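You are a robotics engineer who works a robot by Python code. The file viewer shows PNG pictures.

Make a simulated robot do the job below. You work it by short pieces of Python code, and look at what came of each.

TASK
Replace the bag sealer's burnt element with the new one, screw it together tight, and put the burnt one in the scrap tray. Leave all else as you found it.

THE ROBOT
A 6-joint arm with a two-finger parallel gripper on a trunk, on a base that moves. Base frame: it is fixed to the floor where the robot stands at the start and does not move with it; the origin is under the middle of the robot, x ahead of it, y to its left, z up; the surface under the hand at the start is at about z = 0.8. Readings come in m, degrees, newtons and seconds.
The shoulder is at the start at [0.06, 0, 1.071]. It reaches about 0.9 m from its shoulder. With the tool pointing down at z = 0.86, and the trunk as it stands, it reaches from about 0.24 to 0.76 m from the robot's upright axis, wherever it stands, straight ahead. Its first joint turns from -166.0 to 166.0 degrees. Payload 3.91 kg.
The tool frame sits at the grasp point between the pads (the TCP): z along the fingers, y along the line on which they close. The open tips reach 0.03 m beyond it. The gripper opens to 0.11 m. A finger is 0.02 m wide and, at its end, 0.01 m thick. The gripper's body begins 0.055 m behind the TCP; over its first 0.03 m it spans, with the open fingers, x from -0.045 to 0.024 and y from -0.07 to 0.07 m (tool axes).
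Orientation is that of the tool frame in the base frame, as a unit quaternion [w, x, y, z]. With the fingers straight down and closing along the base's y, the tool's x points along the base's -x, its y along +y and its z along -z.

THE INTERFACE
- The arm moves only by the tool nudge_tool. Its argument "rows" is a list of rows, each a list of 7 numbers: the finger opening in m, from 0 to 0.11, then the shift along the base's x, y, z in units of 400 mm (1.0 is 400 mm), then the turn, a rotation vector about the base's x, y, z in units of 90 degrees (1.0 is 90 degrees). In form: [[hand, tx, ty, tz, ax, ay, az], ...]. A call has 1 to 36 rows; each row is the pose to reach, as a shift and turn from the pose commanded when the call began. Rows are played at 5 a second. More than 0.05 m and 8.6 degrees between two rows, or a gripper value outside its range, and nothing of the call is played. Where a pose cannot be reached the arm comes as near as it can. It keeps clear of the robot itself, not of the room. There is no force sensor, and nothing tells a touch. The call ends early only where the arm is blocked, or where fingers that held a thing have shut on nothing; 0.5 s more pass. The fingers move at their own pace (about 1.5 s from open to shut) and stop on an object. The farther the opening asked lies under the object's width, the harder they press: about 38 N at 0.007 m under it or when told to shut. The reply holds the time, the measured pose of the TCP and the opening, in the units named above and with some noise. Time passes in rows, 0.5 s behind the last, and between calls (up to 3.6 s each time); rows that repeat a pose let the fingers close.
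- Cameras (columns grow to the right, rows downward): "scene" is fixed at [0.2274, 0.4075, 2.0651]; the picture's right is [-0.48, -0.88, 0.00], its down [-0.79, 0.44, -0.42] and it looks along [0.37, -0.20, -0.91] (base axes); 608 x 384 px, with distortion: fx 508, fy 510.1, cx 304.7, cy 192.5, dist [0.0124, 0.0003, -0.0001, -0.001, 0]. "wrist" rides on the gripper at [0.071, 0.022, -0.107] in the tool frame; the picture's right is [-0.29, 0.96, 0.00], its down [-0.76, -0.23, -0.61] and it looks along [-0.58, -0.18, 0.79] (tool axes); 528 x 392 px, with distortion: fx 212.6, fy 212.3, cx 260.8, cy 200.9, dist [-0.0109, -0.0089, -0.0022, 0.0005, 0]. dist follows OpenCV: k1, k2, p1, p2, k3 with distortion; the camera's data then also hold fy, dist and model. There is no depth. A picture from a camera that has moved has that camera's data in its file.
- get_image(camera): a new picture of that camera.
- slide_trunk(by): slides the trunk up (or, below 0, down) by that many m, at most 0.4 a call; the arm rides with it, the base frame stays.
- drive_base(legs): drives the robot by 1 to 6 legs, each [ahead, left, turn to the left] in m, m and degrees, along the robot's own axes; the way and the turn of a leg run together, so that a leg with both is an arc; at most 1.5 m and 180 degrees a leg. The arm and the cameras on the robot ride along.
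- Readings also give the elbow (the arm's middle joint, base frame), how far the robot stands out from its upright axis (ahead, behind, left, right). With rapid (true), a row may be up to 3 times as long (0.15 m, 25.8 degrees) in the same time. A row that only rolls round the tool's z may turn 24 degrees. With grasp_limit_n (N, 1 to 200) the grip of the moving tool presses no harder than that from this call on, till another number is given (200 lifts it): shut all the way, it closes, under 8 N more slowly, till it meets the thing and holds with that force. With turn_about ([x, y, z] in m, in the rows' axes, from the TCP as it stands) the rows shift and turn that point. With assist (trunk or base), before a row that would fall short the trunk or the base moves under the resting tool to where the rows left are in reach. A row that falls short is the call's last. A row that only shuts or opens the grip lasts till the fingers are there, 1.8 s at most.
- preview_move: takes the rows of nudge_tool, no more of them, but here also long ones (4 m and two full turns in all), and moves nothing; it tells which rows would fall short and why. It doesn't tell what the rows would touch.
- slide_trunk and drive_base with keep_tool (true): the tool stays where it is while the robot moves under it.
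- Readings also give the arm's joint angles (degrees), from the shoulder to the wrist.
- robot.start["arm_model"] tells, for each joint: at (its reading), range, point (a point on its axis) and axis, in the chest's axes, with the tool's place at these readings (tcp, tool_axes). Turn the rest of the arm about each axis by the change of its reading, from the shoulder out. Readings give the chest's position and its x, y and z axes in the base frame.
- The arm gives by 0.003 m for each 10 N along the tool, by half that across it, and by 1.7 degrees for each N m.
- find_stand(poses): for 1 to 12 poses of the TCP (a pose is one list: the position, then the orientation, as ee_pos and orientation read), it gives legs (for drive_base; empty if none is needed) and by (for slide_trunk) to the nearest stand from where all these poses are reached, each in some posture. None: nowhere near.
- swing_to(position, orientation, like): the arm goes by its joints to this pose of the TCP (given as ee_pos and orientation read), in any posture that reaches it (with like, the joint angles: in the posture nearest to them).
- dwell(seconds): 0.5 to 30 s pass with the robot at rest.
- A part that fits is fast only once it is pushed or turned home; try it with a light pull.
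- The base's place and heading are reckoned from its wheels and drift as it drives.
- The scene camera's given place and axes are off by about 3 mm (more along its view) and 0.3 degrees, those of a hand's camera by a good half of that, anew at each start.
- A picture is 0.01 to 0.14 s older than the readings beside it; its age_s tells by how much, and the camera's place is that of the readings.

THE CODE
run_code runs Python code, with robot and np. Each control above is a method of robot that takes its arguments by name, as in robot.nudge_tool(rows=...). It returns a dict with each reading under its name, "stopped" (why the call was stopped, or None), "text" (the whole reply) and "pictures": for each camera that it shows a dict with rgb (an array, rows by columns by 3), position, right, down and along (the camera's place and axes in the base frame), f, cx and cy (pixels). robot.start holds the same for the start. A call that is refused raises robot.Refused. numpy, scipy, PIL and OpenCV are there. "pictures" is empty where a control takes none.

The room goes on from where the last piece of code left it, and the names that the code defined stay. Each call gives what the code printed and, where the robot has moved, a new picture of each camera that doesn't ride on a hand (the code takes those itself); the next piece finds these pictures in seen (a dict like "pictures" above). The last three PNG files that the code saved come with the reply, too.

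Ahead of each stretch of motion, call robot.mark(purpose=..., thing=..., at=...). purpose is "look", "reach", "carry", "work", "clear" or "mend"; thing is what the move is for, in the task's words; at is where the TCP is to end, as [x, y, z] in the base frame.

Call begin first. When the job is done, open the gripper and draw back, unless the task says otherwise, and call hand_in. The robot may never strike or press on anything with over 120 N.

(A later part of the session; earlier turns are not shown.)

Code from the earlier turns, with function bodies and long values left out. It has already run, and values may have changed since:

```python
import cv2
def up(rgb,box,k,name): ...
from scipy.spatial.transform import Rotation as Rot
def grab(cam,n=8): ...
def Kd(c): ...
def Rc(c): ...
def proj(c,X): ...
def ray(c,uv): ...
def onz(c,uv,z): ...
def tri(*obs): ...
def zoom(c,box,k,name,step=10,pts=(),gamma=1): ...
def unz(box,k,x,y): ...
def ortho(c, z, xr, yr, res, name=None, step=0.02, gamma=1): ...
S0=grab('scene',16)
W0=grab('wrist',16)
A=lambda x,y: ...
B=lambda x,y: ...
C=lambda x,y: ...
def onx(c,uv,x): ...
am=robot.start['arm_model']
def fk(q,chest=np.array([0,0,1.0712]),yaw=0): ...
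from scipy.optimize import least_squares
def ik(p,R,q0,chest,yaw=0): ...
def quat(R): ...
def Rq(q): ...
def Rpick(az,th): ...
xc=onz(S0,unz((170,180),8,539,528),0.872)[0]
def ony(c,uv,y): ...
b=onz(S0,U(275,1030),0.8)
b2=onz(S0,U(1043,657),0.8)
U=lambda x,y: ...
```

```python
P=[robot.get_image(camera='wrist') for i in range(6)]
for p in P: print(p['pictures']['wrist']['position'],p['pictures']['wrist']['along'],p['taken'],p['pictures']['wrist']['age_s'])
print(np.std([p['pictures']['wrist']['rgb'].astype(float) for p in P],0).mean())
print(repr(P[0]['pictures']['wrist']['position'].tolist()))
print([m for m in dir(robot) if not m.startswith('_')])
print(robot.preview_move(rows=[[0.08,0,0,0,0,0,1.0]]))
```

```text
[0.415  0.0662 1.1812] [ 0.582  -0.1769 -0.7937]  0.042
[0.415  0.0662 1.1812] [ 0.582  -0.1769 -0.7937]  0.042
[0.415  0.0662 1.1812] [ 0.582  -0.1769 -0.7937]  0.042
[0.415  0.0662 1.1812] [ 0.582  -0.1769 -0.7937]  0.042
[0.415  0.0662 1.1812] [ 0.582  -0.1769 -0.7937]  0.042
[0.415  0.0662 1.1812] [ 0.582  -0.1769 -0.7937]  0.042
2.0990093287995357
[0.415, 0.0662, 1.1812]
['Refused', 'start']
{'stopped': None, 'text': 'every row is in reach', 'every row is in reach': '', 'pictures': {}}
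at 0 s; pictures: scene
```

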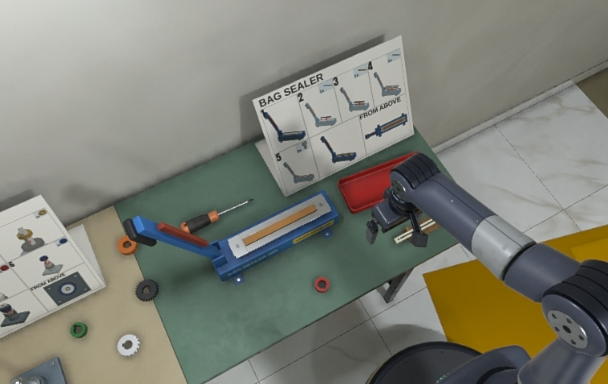

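```python
from scipy.spatial.transform import Slerp
RD=np.diag([-1.,1,-1])
def Rz(a): return Rot.from_euler('z',a,degrees=True).as_matrix()
class St: pass
st=St(); st.p=np.array([0.4849,0.045,1.0751]); st.R=RD.copy(); st.g=0.11; st.log=[]; st.last=robot.start
def play(poses,quiet=False,**kw):
    # poses: list of (g,p,R) absolute in commanded frame
    while poses:
        ch,poses=poses[:36],poses[36:]
        rows=[[float(g),*((p-st.p)/0.4).tolist(),*(Rot.from_matrix(R@st.R.T).as_rotvec(degrees=True)/90).tolist()] for g,p,R in ch]
        r=robot.nudge_tool(rows=rows,**kw)
        st.g,st.p,st.R=ch[-1][0],ch[-1][1].copy(),ch[-1][2].copy(); st.last=r
        e=np.array(r['ee_pos'])-st.p; er=Rot.from_matrix(Rq(r['orientation'])@st.R.T).as_rotvec(degrees=True)
        st.e,st.er=e,er
        st.log.append((st.p.copy(),st.R.copy(),{k:v for k,v in r.items() if k!='pictures'}))
        if not quiet or r['stopped']: print('t',r['time'],'cmd',st.p,'err mm',(e*1000).round(1),'deg',er.round(2),'w',r['gripper_width'],'q',r['joint angles'],'stop',r['stopped'])
        if r['stopped']: print(r['text']); raise RuntimeError('stopped')
    return r
def path(wps,v=0.04,w=8.0,g=None,start=None):
    # smooth path through waypoints (p,R); v m/row, w deg/row
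    P=[(start or (st.p,st.R))]+[(np.array(p,float),R) for p,R in wps]
    L=[max(np.linalg.norm(b[0]-a[0])/v,np.degrees(Rot.from_matrix(b[1]@a[1].T).magnitude())/w,1e-6) for a,b in zip(P,P[1:])]
    c=np.r_[0,np.cumsum(L)]; n=int(np.ceil(c[-1]))+(2 if c[-1]>1.5 else 0)
    d=np.ones(n)
    if n>=4: d[0]=d[-1]=0.35;d[1]=d[-2]=0.75
    s=np.minimum(np.cumsum(d)/d.sum()*c[-1],c[-1])
    sl=Slerp(c,Rot.from_matrix([a[1] for a in P])); PP=np.array([a[0] for a in P])
    return [(st.g if g is None else g,np.array([np.interp(t,c,PP[:,k]) for k in range(3)]),sl(t).as_matrix()) for t in s]
def go(*wps,v=0.04,w=8.0,g=None,**kw): return play(path(wps,v,w,g),**kw)
def mark(pu,th,at): robot.mark(purpose=pu,thing=th,at=[float(a) for a in at])
views={}
def look(name,n=8,k=2.5):
    c=grab('wrist',n); c['cp']=st.p.copy(); c['cR']=st.R.copy(); c['read']={a:b for a,b in st.last.items() if a!='pictures'}; views[name]=c
    if k: zoom(c,(0,0,528,392),k,'w_%s.png'%name,20)
    return c
W0['cp']=st.p.copy();W0['cR']=st.R.copy();W0['read']=robot.start;views['0']=W0
mark('reach','screwdriver',[0.46,0.06,1.09])
r=go(([0.46,0.06,1.09],Rz(88)@RD),g=0.07)
print(r['text'],r['pictures'].keys())
c=look('1')
print(Rq(r['orientation']).T@(c['position']-r['ee_pos']), Rc(c)@Rq(r['orientation']))
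```

```text
t 3.1 cmd [0.46 0.06 1.09] err mm [-0.2  1.2  0. ] deg [ 0.16 -0.    0.22] w 0.0699 q [-8.4, 19.4, 0.0, 88.0, 0.2, 72.6, -79.8] stop None
time: 3.1
ee_pos: [0.4598, 0.0612, 1.09]
orientation: [0.001, -0.696, 0.718, 0.001]
gripper_width: 0.0699
joint angles: [-8.4, 19.4, 0.0, 88.0, 0.2, 72.6, -79.8]
elbow: [0.1509, 0.0153, 1.4263]
joints allow a turn about the tool's z of: [250.0, -90.0]
trunk travel left (down, up): [-0.511, 0.079]
robot x, y, heading: [0.0021, -0.0001, -0.0]
stands out: [0.517, 0.296, 0.296, 0.296]
chest position: [-0.0001, 0.0009, 1.0712]
chest axes: [[1.0, 0.0, -0.0005], [0.0, 1.0, -0.0005], [0.0005, 0.0005, 1.0]] dict_keys([])
[ 0.0728  0.0206 -0.1067] [[-0.2914  0.9566 -0.0015]
 [-0.759  -0.2321 -0.6083]
 [-0.5823 -0.1761  0.7937]]
at 3 s; pictures: scene, w_1.png
```

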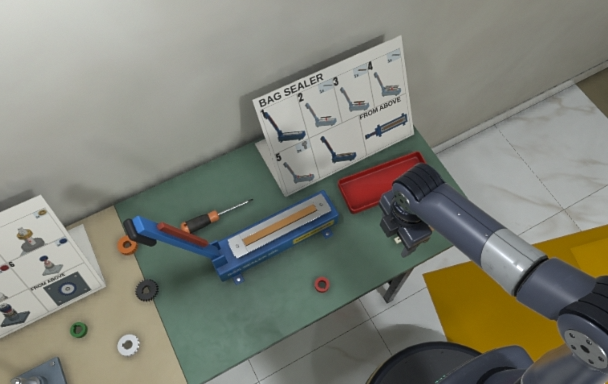

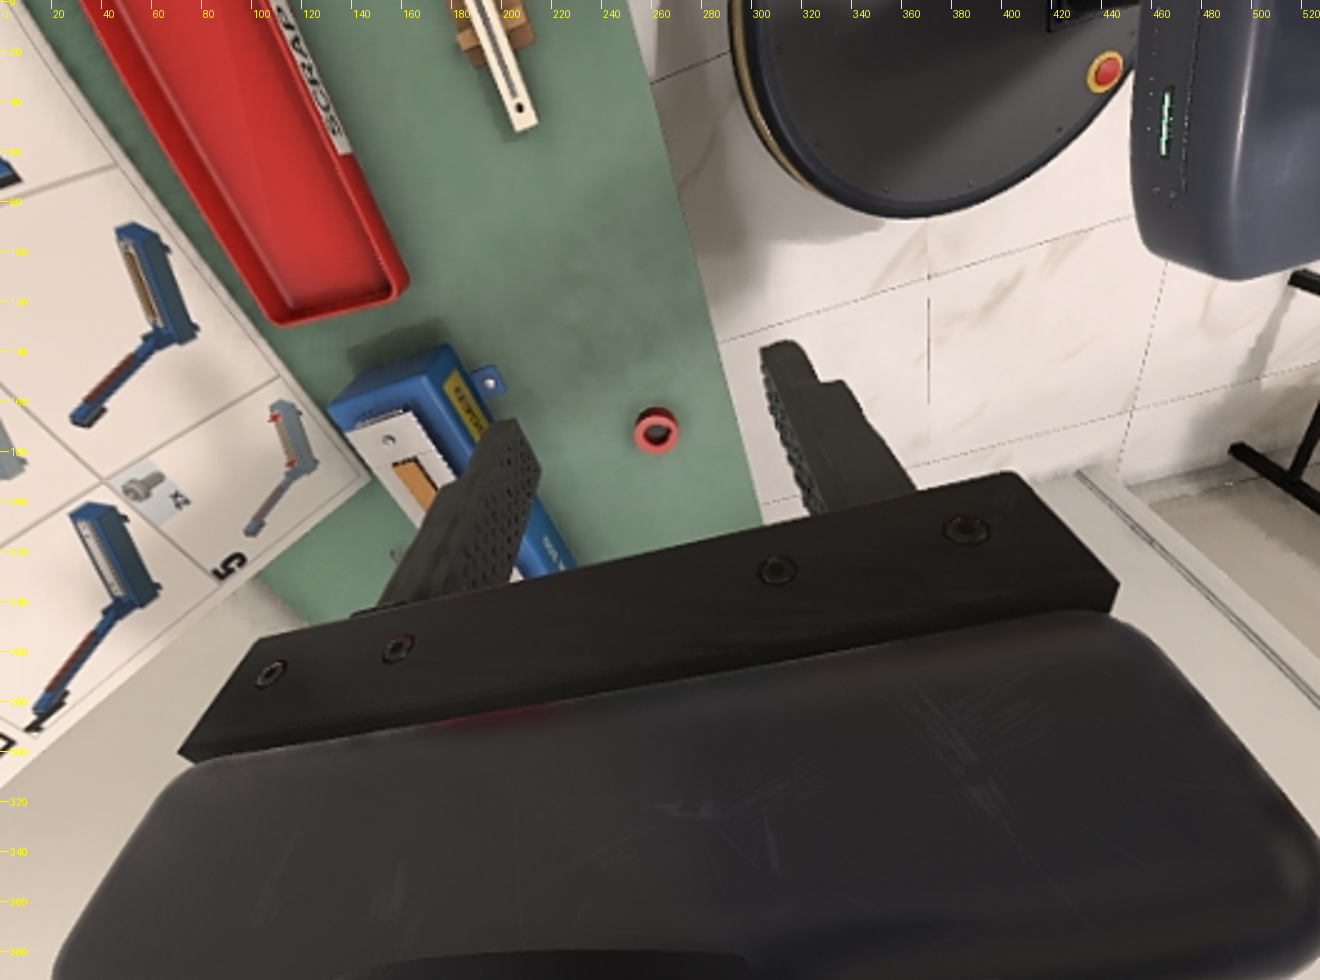

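```python
c=views['1']
ortho(c,0.0,(-1.2,0.7),(-0.3,2.0),0.002,'a.png',0.2)
zoom(c,(0,60,220,300),5,'b.png')
for uv in[(305,208),(365,195),(430,188),(450,230),(492,180)]: print(uv,onz(c,uv,0))
```

```text
(305, 208) [0.4459 1.0295 0.    ]
(365, 195) [0.025  1.0495 0.    ]
(430, 188) [-0.4053  1.1346  0.    ]
(450, 230) [-0.6257  1.6452  0.    ]
(492, 180) [-0.8138  1.2049  0.    ]
at 3 s; pictures: a.png, b.png
```

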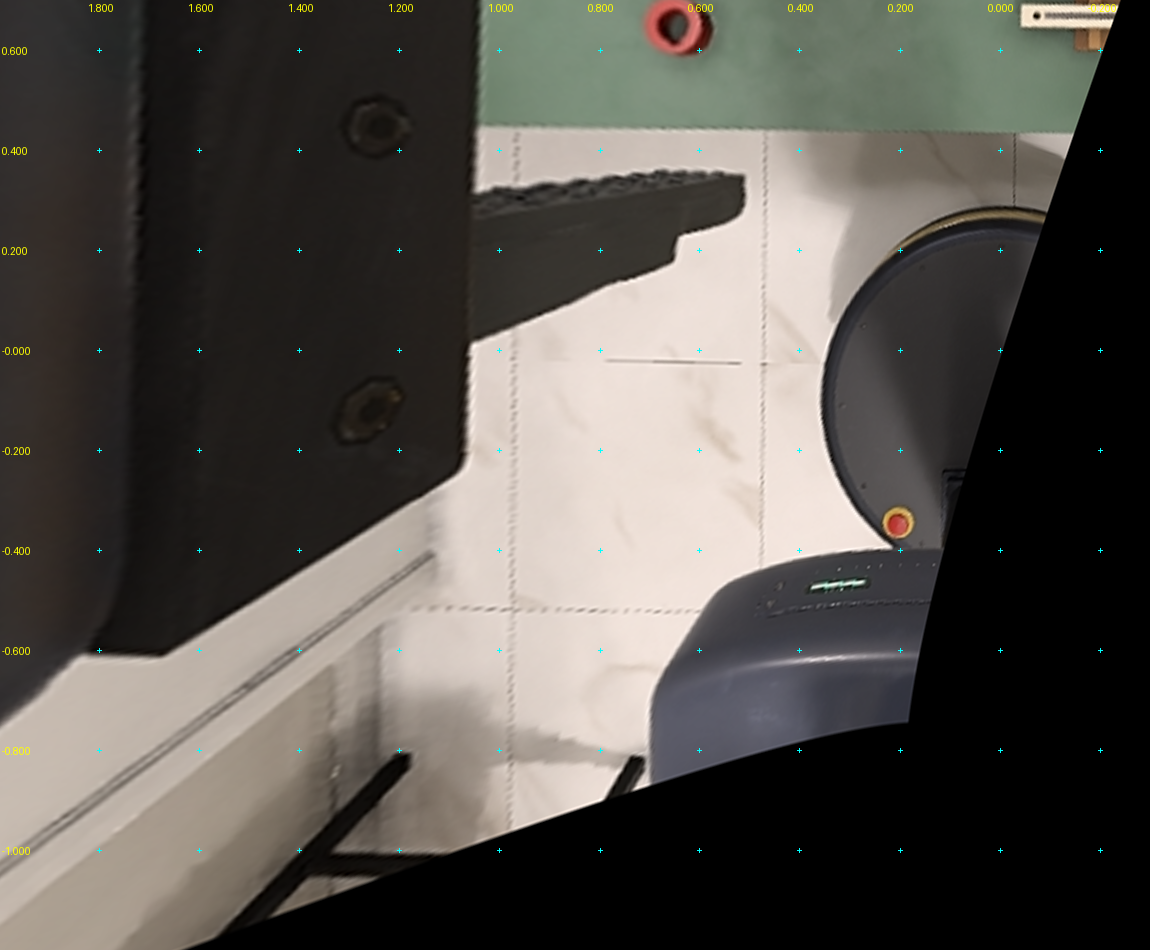

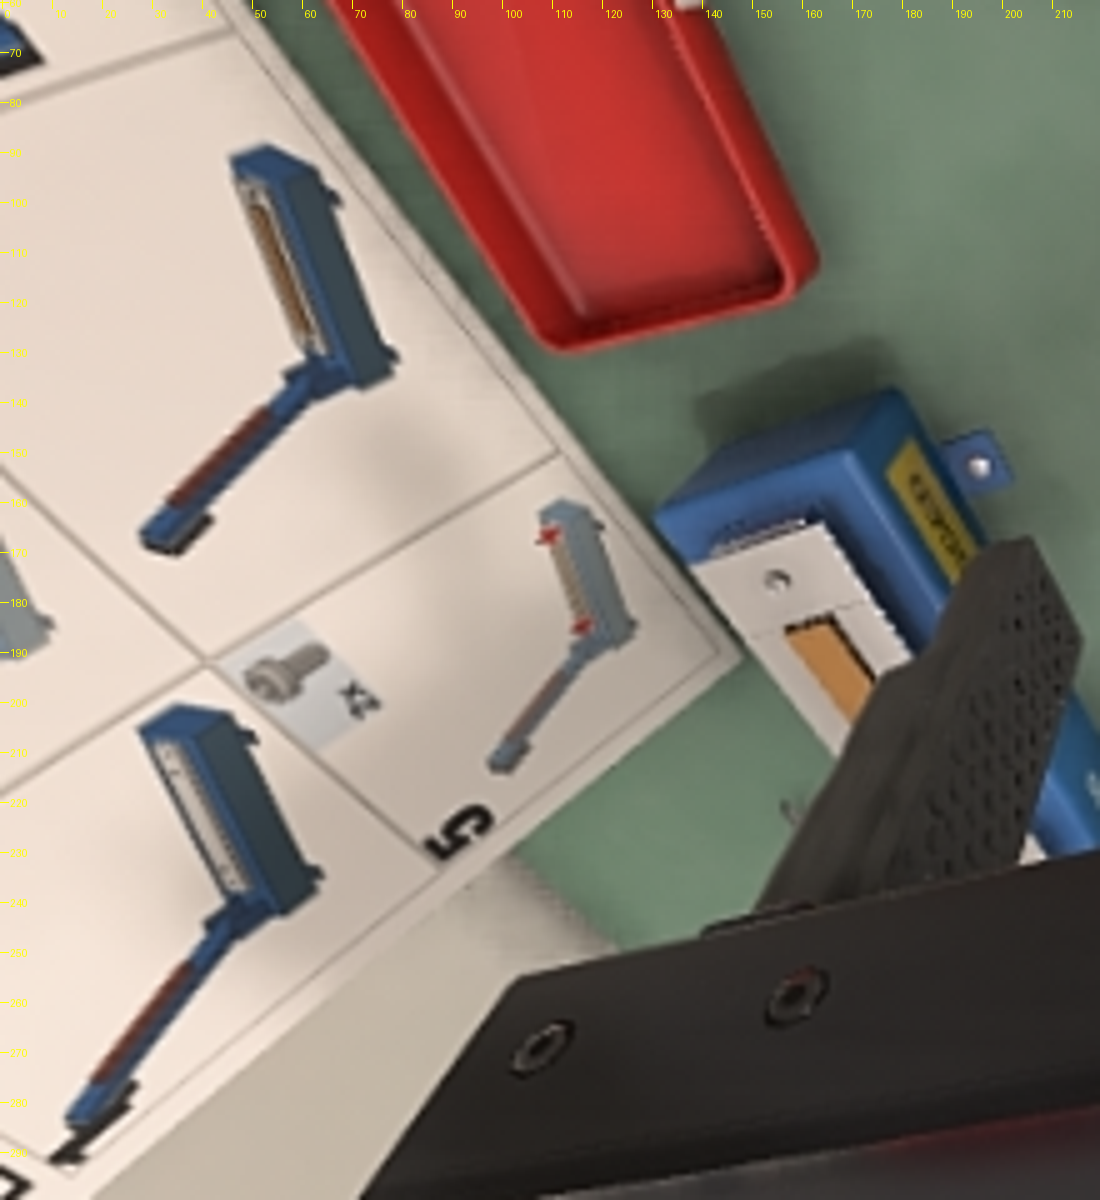

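```python
mark('reach','screwdriver',[0.57,0.63,1.09])
r=robot.drive_base(legs=[[0.11,0.57,0]]);print(r['text'])
st.last=r
st.p=np.array(r['ee_pos']);st.R=Rz(r['robot x, y, heading'][2])@st.R
print(Rot.from_matrix(Rq(r['orientation'])@st.R.T).as_rotvec(degrees=True))
c=look('2')
print(Rq(r['orientation']).T@(c['position']-r['ee_pos']), Rc(c)@Rq(r['orientation']))
```

```text
time: 6.5
ee_pos: [0.5698, 0.6212, 1.0885]
orientation: [0.0, -0.693, 0.721, 0.001]
gripper_width: 0.0699
joint angles: [-8.5, 19.4, 0.0, 88.1, 0.1, 72.6, -79.6]
elbow: [0.2629, 0.574, 1.4258]
trunk travel left (down, up): [-0.511, 0.079]
robot x, y, heading: [0.1097, 0.5639, -0.6]
stands out: [0.517, 0.296, 0.296, 0.296]
chest position: [0.1101, 0.5635, 1.0717]
chest axes: [[1.0, -0.0055, -0.0005], [0.0055, 1.0, -0.0004], [0.0005, 0.0004, 1.0]]
[0.0828 0.0792 0.3312]
[ 0.0709  0.0198 -0.1077] [[-0.2922  0.9563  0.0001]
 [-0.7598 -0.2321 -0.6074]
 [-0.5808 -0.1776  0.7944]]
at 6 s; pictures: scene, w_2.png
```

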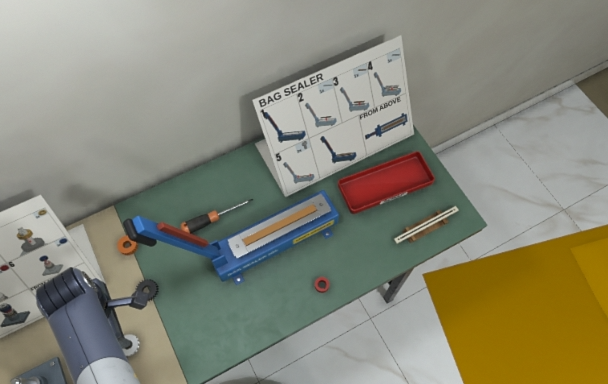

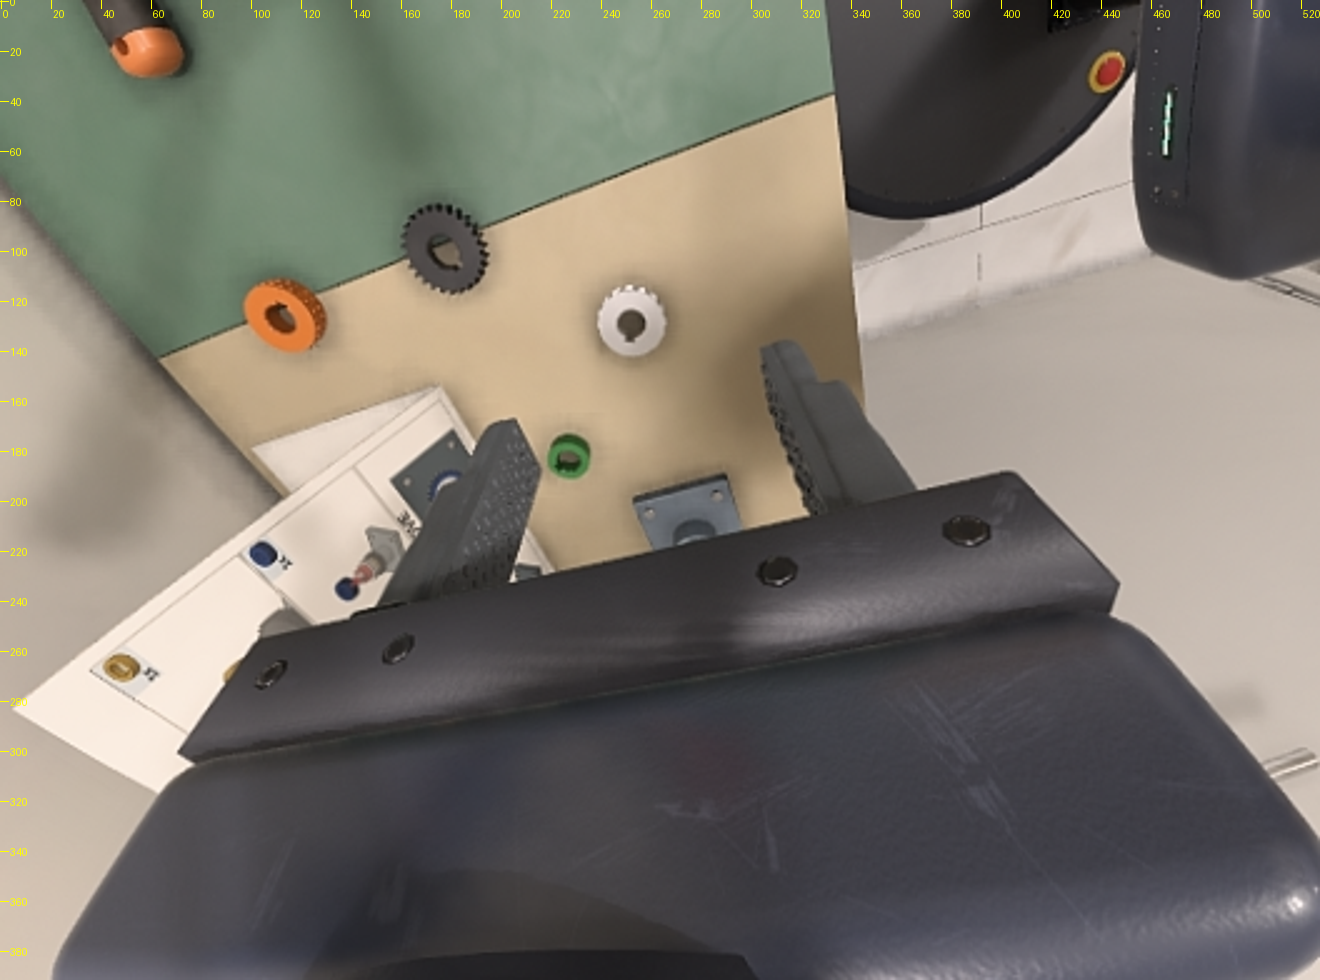

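```python
st.R=Rz(88-0.315)@RD; views['2']['cR']=st.R.copy()
S1=grab('scene',24)
def segpts(a,b,n): return np.linspace(np.array(a,float),np.array(b,float),n)
def boxpts(x,y,z,s=0.008):
    g=[np.linspace(a,b,max(2,int((b-a)/s)+1)) for a,b in(x,y,z)]
    return np.stack(np.meshgrid(*g),-1).reshape(-1,3)
from scipy.spatial import cKDTree
env={}
env['lever']=np.vstack([segpts([x,0.407,0.90],[x,0.503,1.207],60) for x in(0.655,0.67,0.687)]+[segpts([x,0.421,0.90],[x,0.516,1.204],60) for x in(0.655,0.67,0.687)]+[segpts([x,0.418,0.97],[x,0.472,1.16],40) for x in(0.663,0.679)]+[segpts([x,0.511,1.135],[x,0.532,1.203],20) for x in(0.649,0.67,0.693)]+[boxpts((.648,.694),(.394,.424),(.85,.92))])
env['body']=boxpts((.631,.712),(.083,.425),(.8,.852))
env['frame']=boxpts((.644,.70),(.098,.37),(.86,.872))
env['cardL']=np.vstack([segpts([.76,y,.8],[.917,y,1.053],40) for y in np.arange(.686,1.0,.01)])
env['card']=np.vstack([segpts([.757,y,.8],[.908,y,1.065],40) for y in np.arange(-.245,.178,.01)])
env['rings']=np.vstack([boxpts((.8,.86),(.57,.63),(.8,.82)),boxpts((.665,.73),(.57,.63),(.8,.815)),boxpts((.48,.52),(.19,.23),(.8,.812))])
env['wall']=boxpts((1.03,1.031),(-.3,1),(.8,1.5),.02)
trees={k:cKDTree(v) for k,v in env.items()}
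def robpts(g,p,R,pts,drv=None):
    o={}
    T=lambda X:X@R.T+p
    o['fing']=(T(np.vstack([boxpts((-.01,.01),(g/2,g/2+.012),(-.055,.03)),boxpts((-.01,.01),(-g/2-.012,-g/2),(-.055,.03))])),0)
    o['body']=(T(boxpts((-.045,.024),(-.065,.065),(-.12,-.055),.012)),0)
    o['cam']=(T(np.array([[.08,.025,-.119]])),0.028)
    o['wrist']=(T(segpts([0,0,-.11],[0,0,-.205],8)),0.05)
    o['fore']=(segpts(pts[4],pts[5],16),0.047)
    o['elbow']=(np.vstack([segpts(pts[3],pts[4],6),segpts(pts[1],pts[3],20)]),0.065)
    if drv is not None:
        tip,a=drv; o['shaft']=(T(segpts(tip,tip-a*.1,12)),0.003);o['handle']=(T(segpts(tip-a*.11,tip-a*.19,10)),0.018)
    return o
def check(poses,drv=None,every=1,verbose=False,skip=()):
    ch=np.array(st.last['chest position']);ax=st.last['chest axes'][0];yaw=np.degrees(np.arctan2(ax[1],ax[0]))
    q=np.array(st.last['joint angles']);best={};Q=[];E=0
    for i,(g,p,R) in enumerate(poses):
        q,e=ik(p,R,q,ch,yaw);Q.append(q);E=max(E,e)
        pts=fk(q,ch,yaw)[2]
        for k,(X,rad) in robpts(g,p,R,pts,drv).items():
            for n,t in trees.items():
                d=t.query(X)[0].min()-rad
                if d<best.get((k,n),(9,))[0]: best[(k,n)]=(d,i)
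            d=X[:,2].min()-rad-0.8
            if d<best.get((k,'table'),(9,))[0]: best[(k,'table')]=(d,i)
    Q=np.array(Q)
    print(len(poses),'rows; ikerr %.4f'%E,'qmin',Q.min(0).round(),'qmax',Q.max(0).round(),'dq',np.abs(np.diff(Q,axis=0)).max(0).round() if len(Q)>1 else 0)
    print('  ',[(k,round(float(v[0]),3),v[1]) for k,v in sorted(best.items(),key=lambda t:t[1][0])[:6]])
    return Q
wp=[([0.62,0.645,1.01],Rpick(-92,90)),([0.72,0.635,0.965],Rpick(-92,87)),([0.785,0.58,0.94],Rpick(-92,73)),([0.798,0.49,0.92],Rpick(-92,45))]
ps=path(wp);check(ps)
check(path(wp+[([0.8,0.45,0.825],Rpick(-92,25))]))
ortho(S1,0.82,(0.42,0.78),(-0.3,0.15),0.0004,'a.png',0.05)
```

```text
13 rows; ikerr 0.0000 qmin [-10.  21.   0.  40. -45.  64. -79.] qmax [ -7.  72.   0.  88.  -0.  81. -69.] dq [1. 6. 0. 8. 8. 4. 2.]
   [(('cam', 'lever'), 0.032, 4), (('elbow', 'lever'), 0.043, 12), (('fore', 'lever'), 0.046, 7), (('body', 'cardL'), 0.051, 7), (('wrist', 'lever'), 0.063, 3), (('wrist', 'cardL'), 0.065, 12)]
16 rows; ikerr 0.0000 qmin [-10.  21.   0.  30. -64.  63. -79.] qmax [ -7.  90.   0.  88.  -0.  85. -60.] dq [1. 6. 0. 8. 8. 4. 4.]
   [(('fing', 'table'), 0.003, 15), (('wrist', 'cardL'), 0.004, 15), (('wrist', 'rings'), 0.005, 15), (('fore', 'cardL'), 0.007, 15), (('body', 'table'), 0.007, 15), (('body', 'rings'), 0.01, 15)]
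at 6 s; pictures: a.png
```

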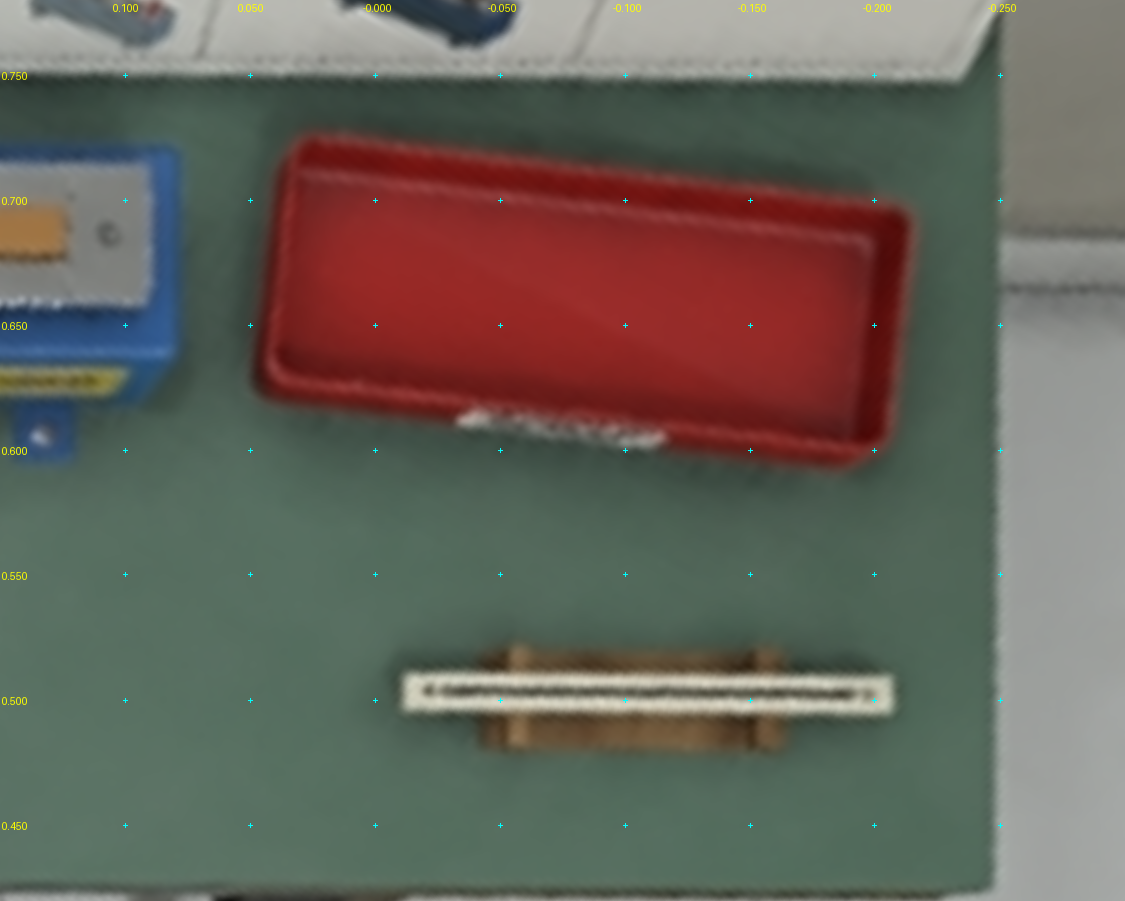

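```python
mark('reach','screwdriver',[0.8,0.44,0.826])
go(*wp[:3]); c=look('3')
go(([0.798,0.48,0.905],Rpick(-92,45))); c=look('4')
```

```text
t 9.4 cmd [0.785 0.58  0.94 ] err mm [0.1 0.4 2.7] deg [-0.01 -0.05  0.04] w 0.0699 q [-7.3, 62.4, 0.0, 44.7, -17.1, 76.2, -76.4] stop None
t 10.9 cmd [0.798 0.48  0.905] err mm [ 0.3 -2.   3.7] deg [-0.    0.08 -0.14] w 0.0699 q [-5.8, 72.1, 0.0, 40.7, -45.5, 79.1, -68.5] stop None
at 11 s; pictures: scene, w_3.png, w_4.png
```

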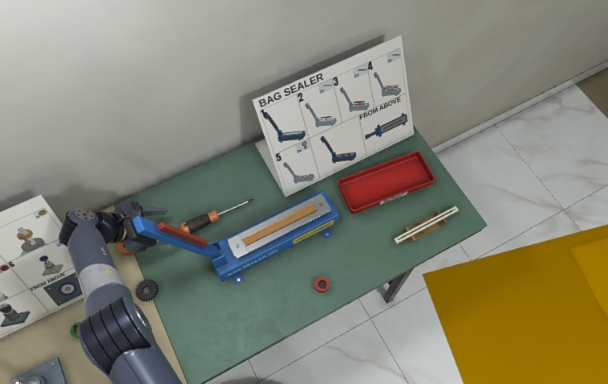

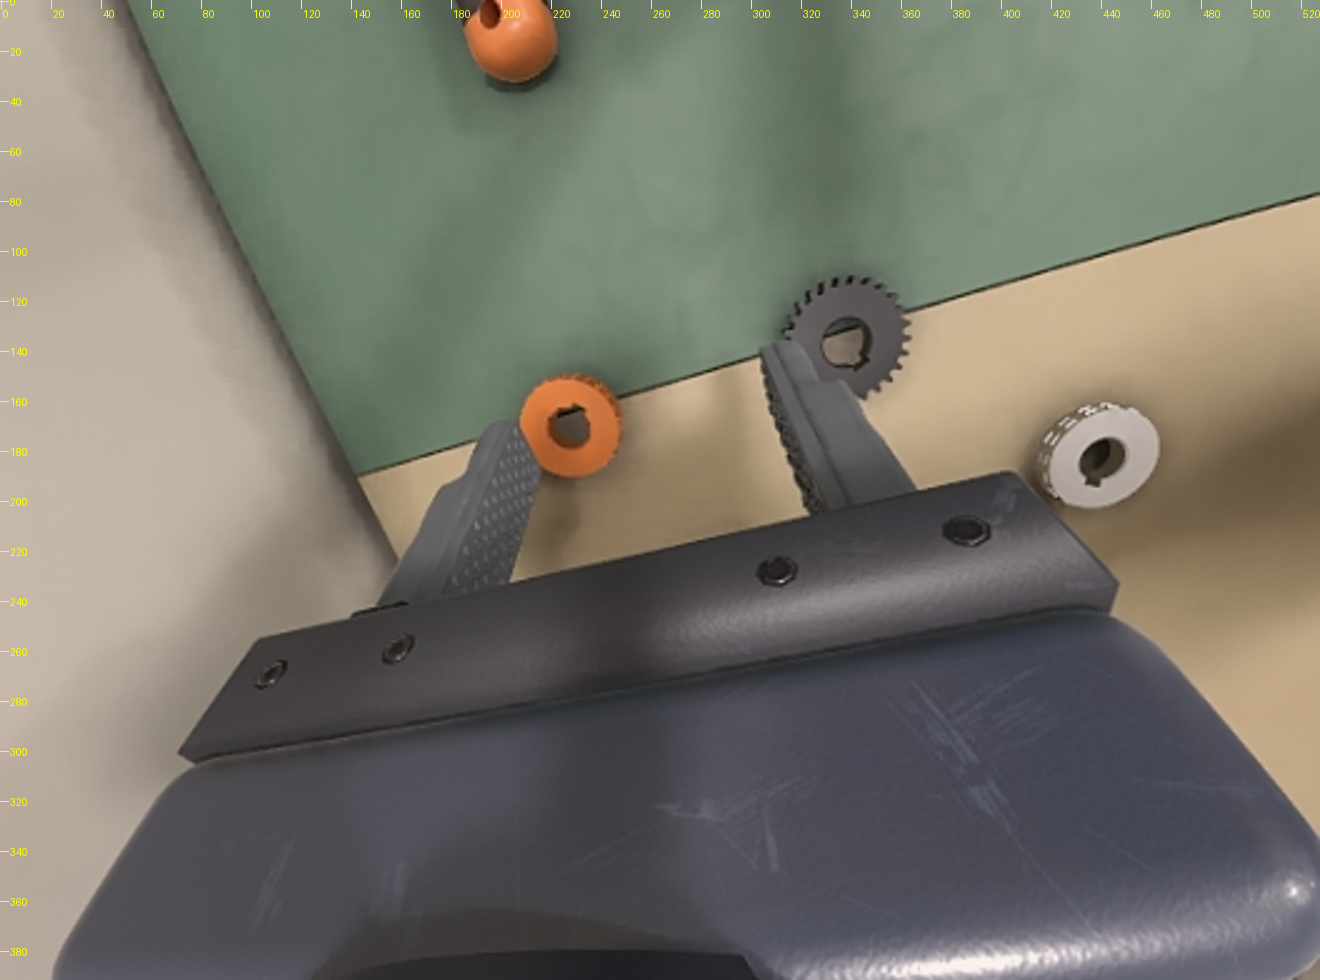

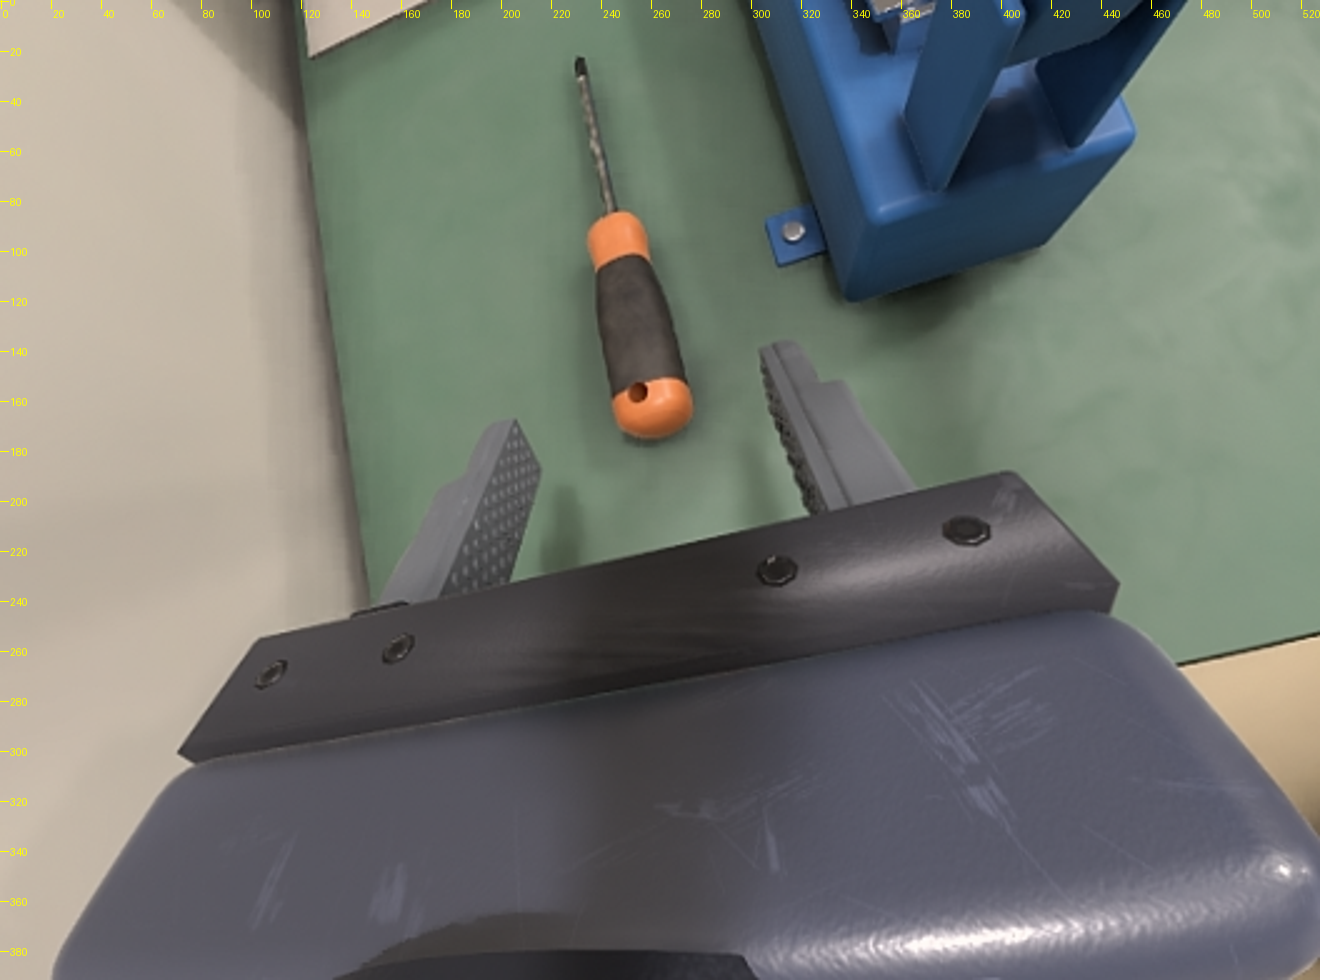

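```python
RCT=Rot.from_matrix([Rc(v)@Rq(v['read']['orientation']) for v in views.values()]).mean().as_matrix();PCT=np.array([.071,.022,-.107])
def cmp(names):
  for n in names:
    v=views[n];rd=v['read'];ax=np.array(rd['chest axes']).T
    p,R,_=fk(rd['joint angles'],np.zeros(3));p=ax@p+rd['chest position'];R=ax@R
    Rt=Rc(v).T@RCT;pc=v['position']-Rt@PCT
    rv=lambda A:Rot.from_matrix(A@v['cR'].T).as_rotvec(degrees=True).round(2)
    print(n,'ee',((rd['ee_pos']-v['cp'])*1e3).round(1),rv(Rq(rd['orientation'])),'cam',((pc-v['cp'])*1e3).round(1),rv(Rt),'fk',((p-v['cp'])*1e3).round(1),rv(R),rd['chest position'])
cmp(views)
zoom(views['2'],(20,0,280,170),5,'a.png');zoom(views['3'],(170,0,480,220),4.5,'b.png');zoom(views['4'],(190,10,380,190),7,'c.png')
```

```text
0 ee [0. 0. 0.] [ 0.    0.   -0.11] cam [ 1.  -0.9 -0.9] [-0.07  0.05  0.03] fk [-1.6  0.7  0.2] [-0.01  0.1   0.  ] [0.0, 0.0009, 1.0712]
1 ee [-0.2  1.2  0. ] [ 0.16 -0.    0.22] cam [ 1.1 -0.7 -0.3] [0.16 0.07 0.13] fk [-0.9  0.1  0.7] [0.19 0.02 0.14] [-0.0001, 0.0009, 1.0712]
2 ee [0. 0. 0.] [0.08 0.08 0.05] cam [ 2.4 -0.2  0.5] [-0.02  0.09 -0.09] fk [-0.8 -0.8  2.1] [0.09 0.11 0.07] [0.1101, 0.5635, 1.0717]
3 ee [0.1 0.4 2.7] [-0.01 -0.05  0.04] cam [ 1.  -0.8  2.6] [0.05 0.06 0.08] fk [ 0.9 -0.4  2.4] [ 0.19  0.01 -0.03] [0.1122, 0.5642, 1.0712]
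4 ee [ 0.3 -2.   3.7] [-0.    0.08 -0.14] cam [ 1.6 -1.6  3.1] [ 0.1   0.01 -0.07] fk [ 0.9 -0.8  3.3] [ 0.05  0.01 -0.06] [0.1124, 0.5641, 1.0712]
at 11 s; pictures: a.png, b.png, c.png
```

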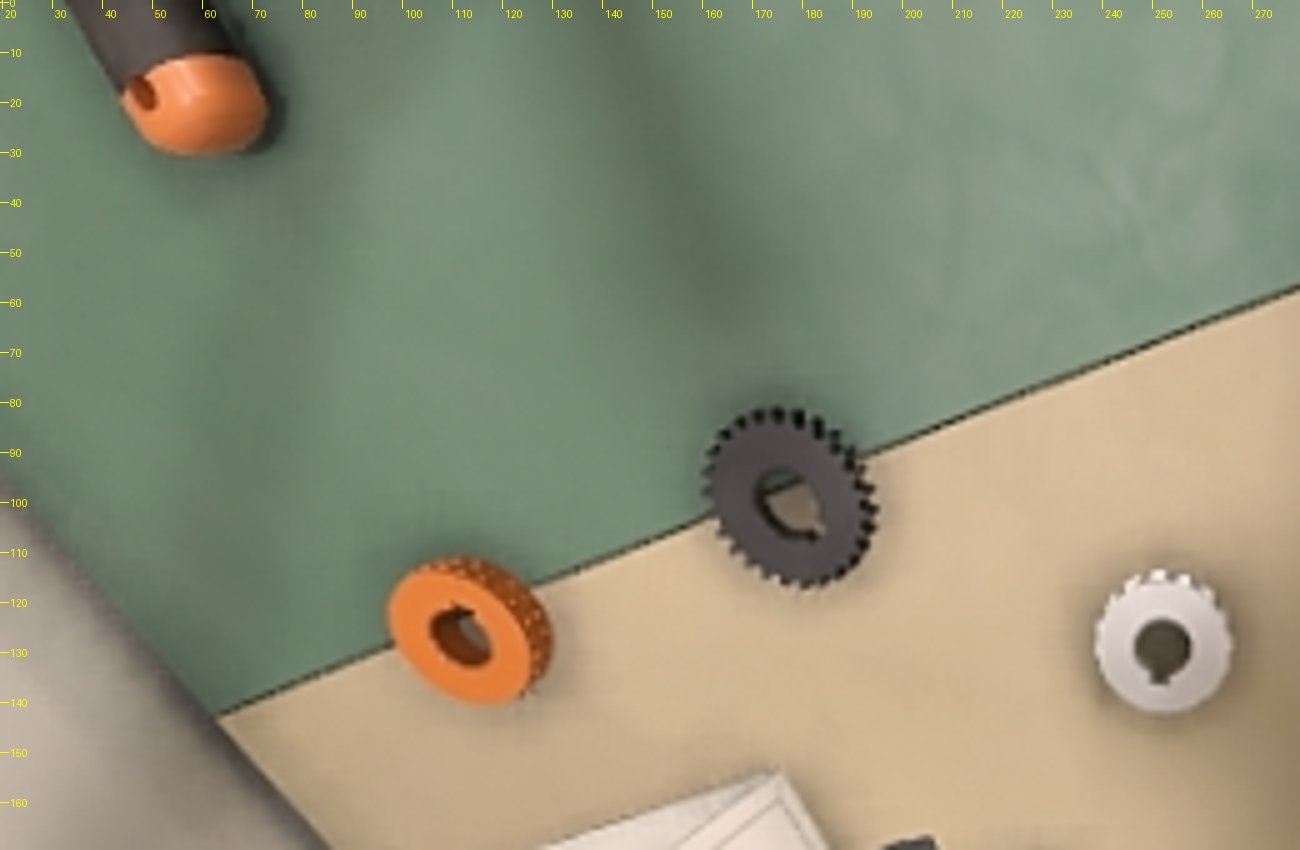

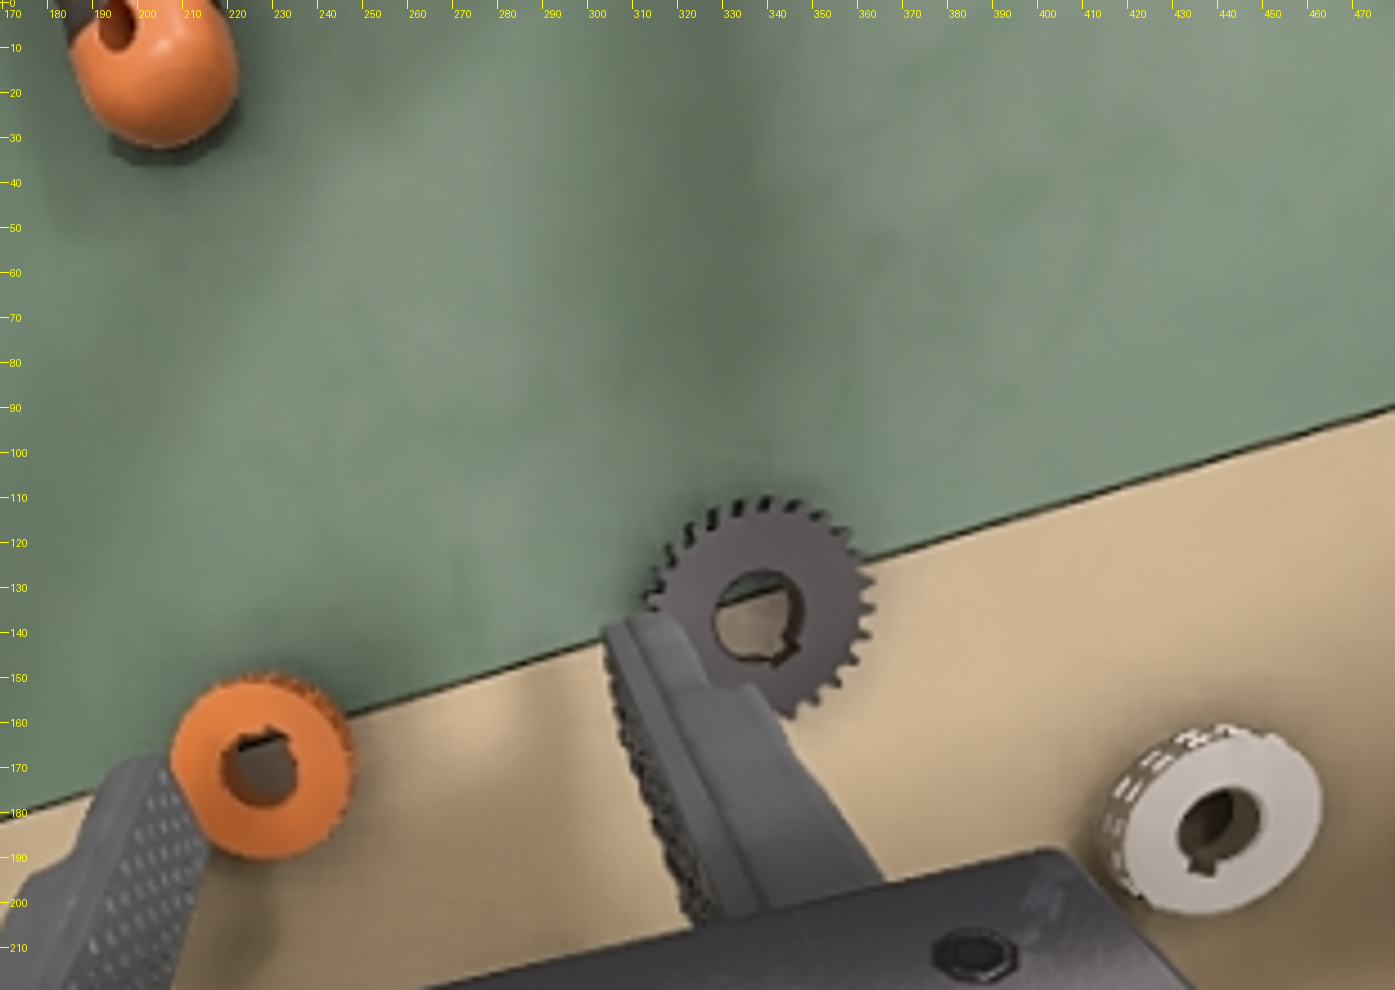

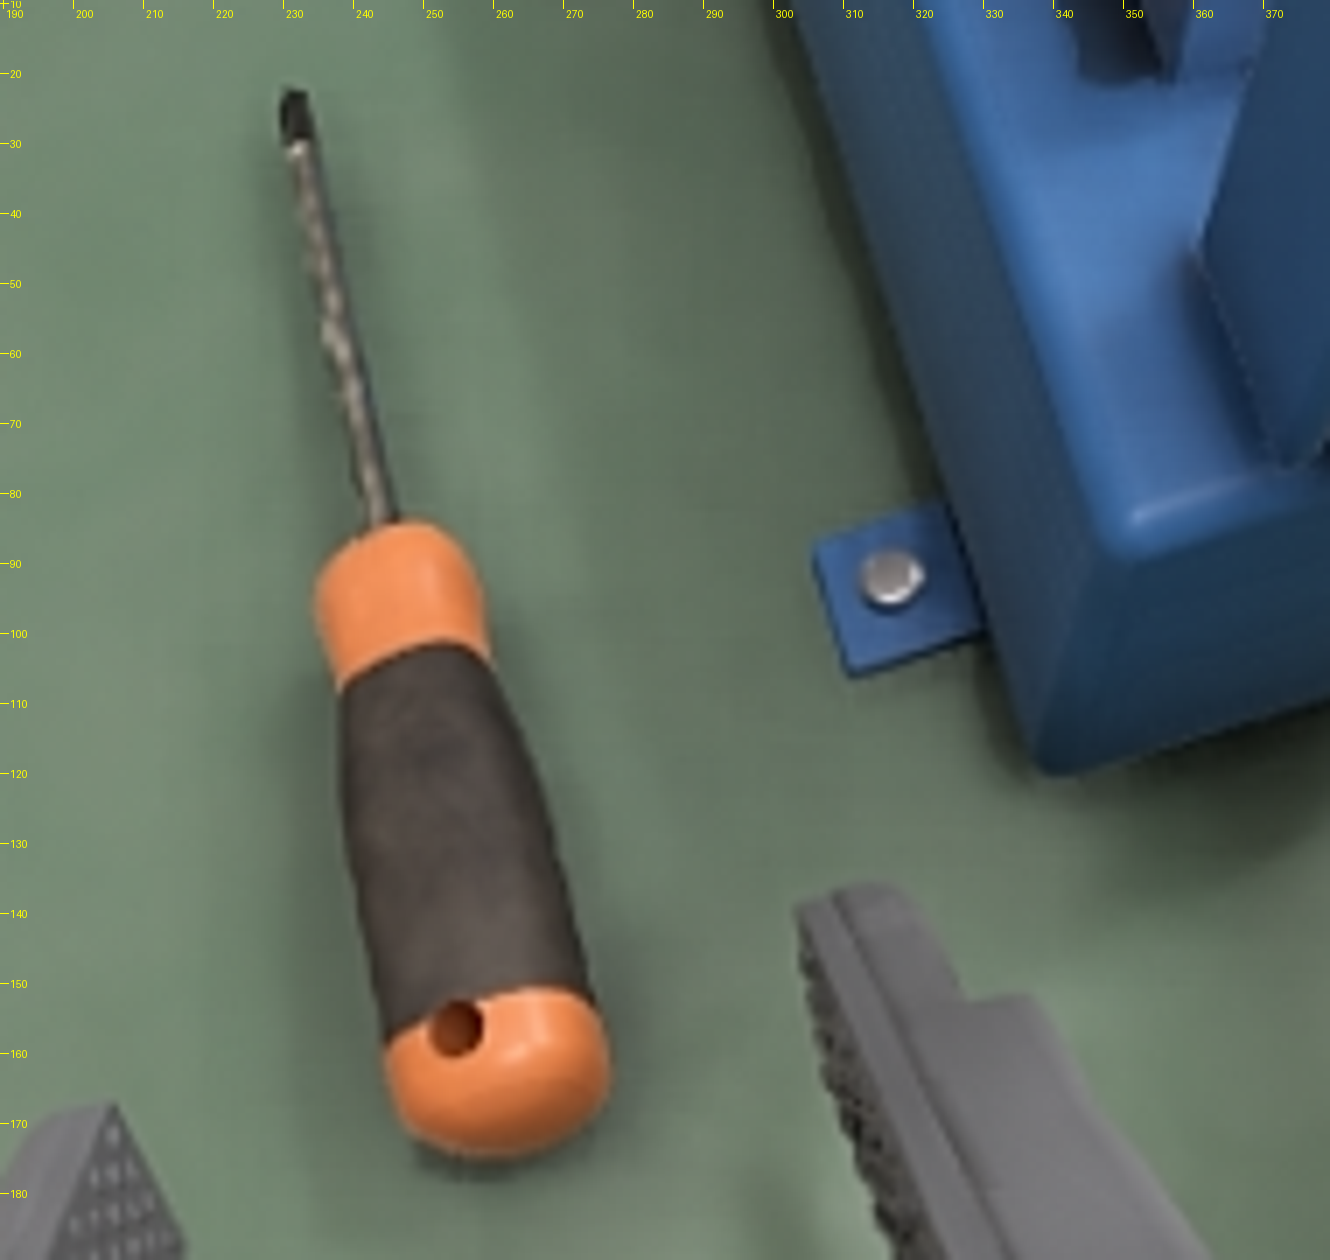

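```python
A=lambda x,y:(views['2'],unz((20,0),5,x,y)); B=lambda x,y:(views['3'],unz((170,0),4.5,x,y)); C=lambda x,y:(views['4'],unz((190,10),7,x,y))
print('hole',*tri(A(143,94),B(117,23),C(456,1028)))
print('orange',*tri(A(461,636),B(261,770)))
print('white',*tri(A(1163,648),B(1219,824)))
print('gear',*tri(A(789,502),B(759,617)))
def linefit(c,a,b,n=12,hw=4,sign=-1):
    # subpixel centre of a dark(-1)/bright line between a and b
    a=np.array(a,float);b=np.array(b,float);d=(b-a)/np.linalg.norm(b-a);nn=np.array([-d[1],d[0]]);G=c['flt'].mean(2).astype(np.float32);o=[]
    t=np.arange(-hw,hw+.01,.1)
    for s in np.linspace(0,1,n):
        P=a+(b-a)*s+t[:,None,None]*nn+np.linspace(-1.5,1.5,5)[None,:,None]*d
        v=cv2.remap(G,P[...,0].astype(np.float32),P[...,1].astype(np.float32),cv2.INTER_CUBIC).mean(1)
        o.append(a+(b-a)*s+nn*t[np.argmax(sign*v)])
    return np.array(o)
L={'2':np.vstack([linefit(views['2'],(66,141.5),(95,130)),linefit(views['2'],(130,115.5),(158,104.5)),linefit(views['2'],(198,89),(325,40))]),
 '3':np.vstack([linefit(views['3'],(148,188),(185,177.5)),linefit(views['3'],(252,157.5),(300,142.5)),linefit(views['3'],(368,122),(478,90))]),
 '4':linefit(views['4'],(478,264),(524,254))}
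for z in(0.79,0.795,0.8,0.805):
    o=[]
    for k in L:
        X=np.array([onz(views[k],u,z) for u in L[k]]);pf=np.polyfit(X[:,0]-0.6,X[:,1],1);o.append((k,pf.round(4),X[:,0].mean().round(2),X[:,1].mean().round(4)))
    print(z,o)
ortho(views['4'],0.814,(0.76,0.84),(0.24,0.48),0.00016,'a.png',0.01)
print('tip',*tri(C(293,90),(S1,unz((170,180),8,666,155))),'hole',*tri(C(456,1028),(S1,unz((170,180),8,124,357))))
zoom(views['4'],(170,120,380,250),6,'b.png',pts=proj(views['4'],np.array([[x,y,.03] for x in(-.01,.01) for y in(-.035,.035)])@(Rc(views['4']).T@RCT).T+views['4']['position']-Rc(views['4']).T@RCT@PCT))
```

```text
hole [0.8084 0.4275 0.831 ] [array([-1.07, -0.95]), array([-0.19,  1.2 ]), array([0.93, 0.42])]
orange [0.8396 0.5803 0.8161] [array([0.01, 0.02]), array([-0.01, -0.04])]
white [0.6045 0.6685 0.8127] [array([-0.04, -0.36]), array([0.01, 0.53])]
gear [0.7061 0.5819 0.8105] [array([-0.03, -0.08]), array([0.01, 0.11])]
0.79 [('2', array([-0.0203,  0.581 ]), np.float64(0.76), np.float64(0.5778)), ('3', array([-0.0179,  0.5806]), np.float64(0.77), np.float64(0.5775)), ('4', array([-0.0196,  0.5835]), np.float64(0.61), np.float64(0.5833))]
0.795 [('2', array([-0.0203,  0.5807]), np.float64(0.75), np.float64(0.5775)), ('3', array([-0.0179,  0.58  ]), np.float64(0.77), np.float64(0.5769)), ('4', array([-0.0196,  0.582 ]), np.float64(0.61), np.float64(0.5817))]
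0.8 [('2', array([-0.0203,  0.5803]), np.float64(0.75), np.float64(0.5772)), ('3', array([-0.0179,  0.5794]), np.float64(0.77), np.float64(0.5763)), ('4', array([-0.0196,  0.5804]), np.float64(0.62), np.float64(0.5801))]
0.805 [('2', array([-0.0203,  0.5799]), np.float64(0.75), np.float64(0.5768)), ('3', array([-0.0179,  0.5788]), np.float64(0.77), np.float64(0.5756)), ('4', array([-0.0196,  0.5789]), np.float64(0.62), np.float64(0.5785))]
tip [0.7937 0.2569 0.8184] [array([4.5 , 1.21]), array([-0.31, -1.97])] hole [0.7993 0.4412 0.8541] [array([8.28, 3.66]), array([ 0.51, -3.1 ])]
at 11 s; pictures: a.png, b.png
```

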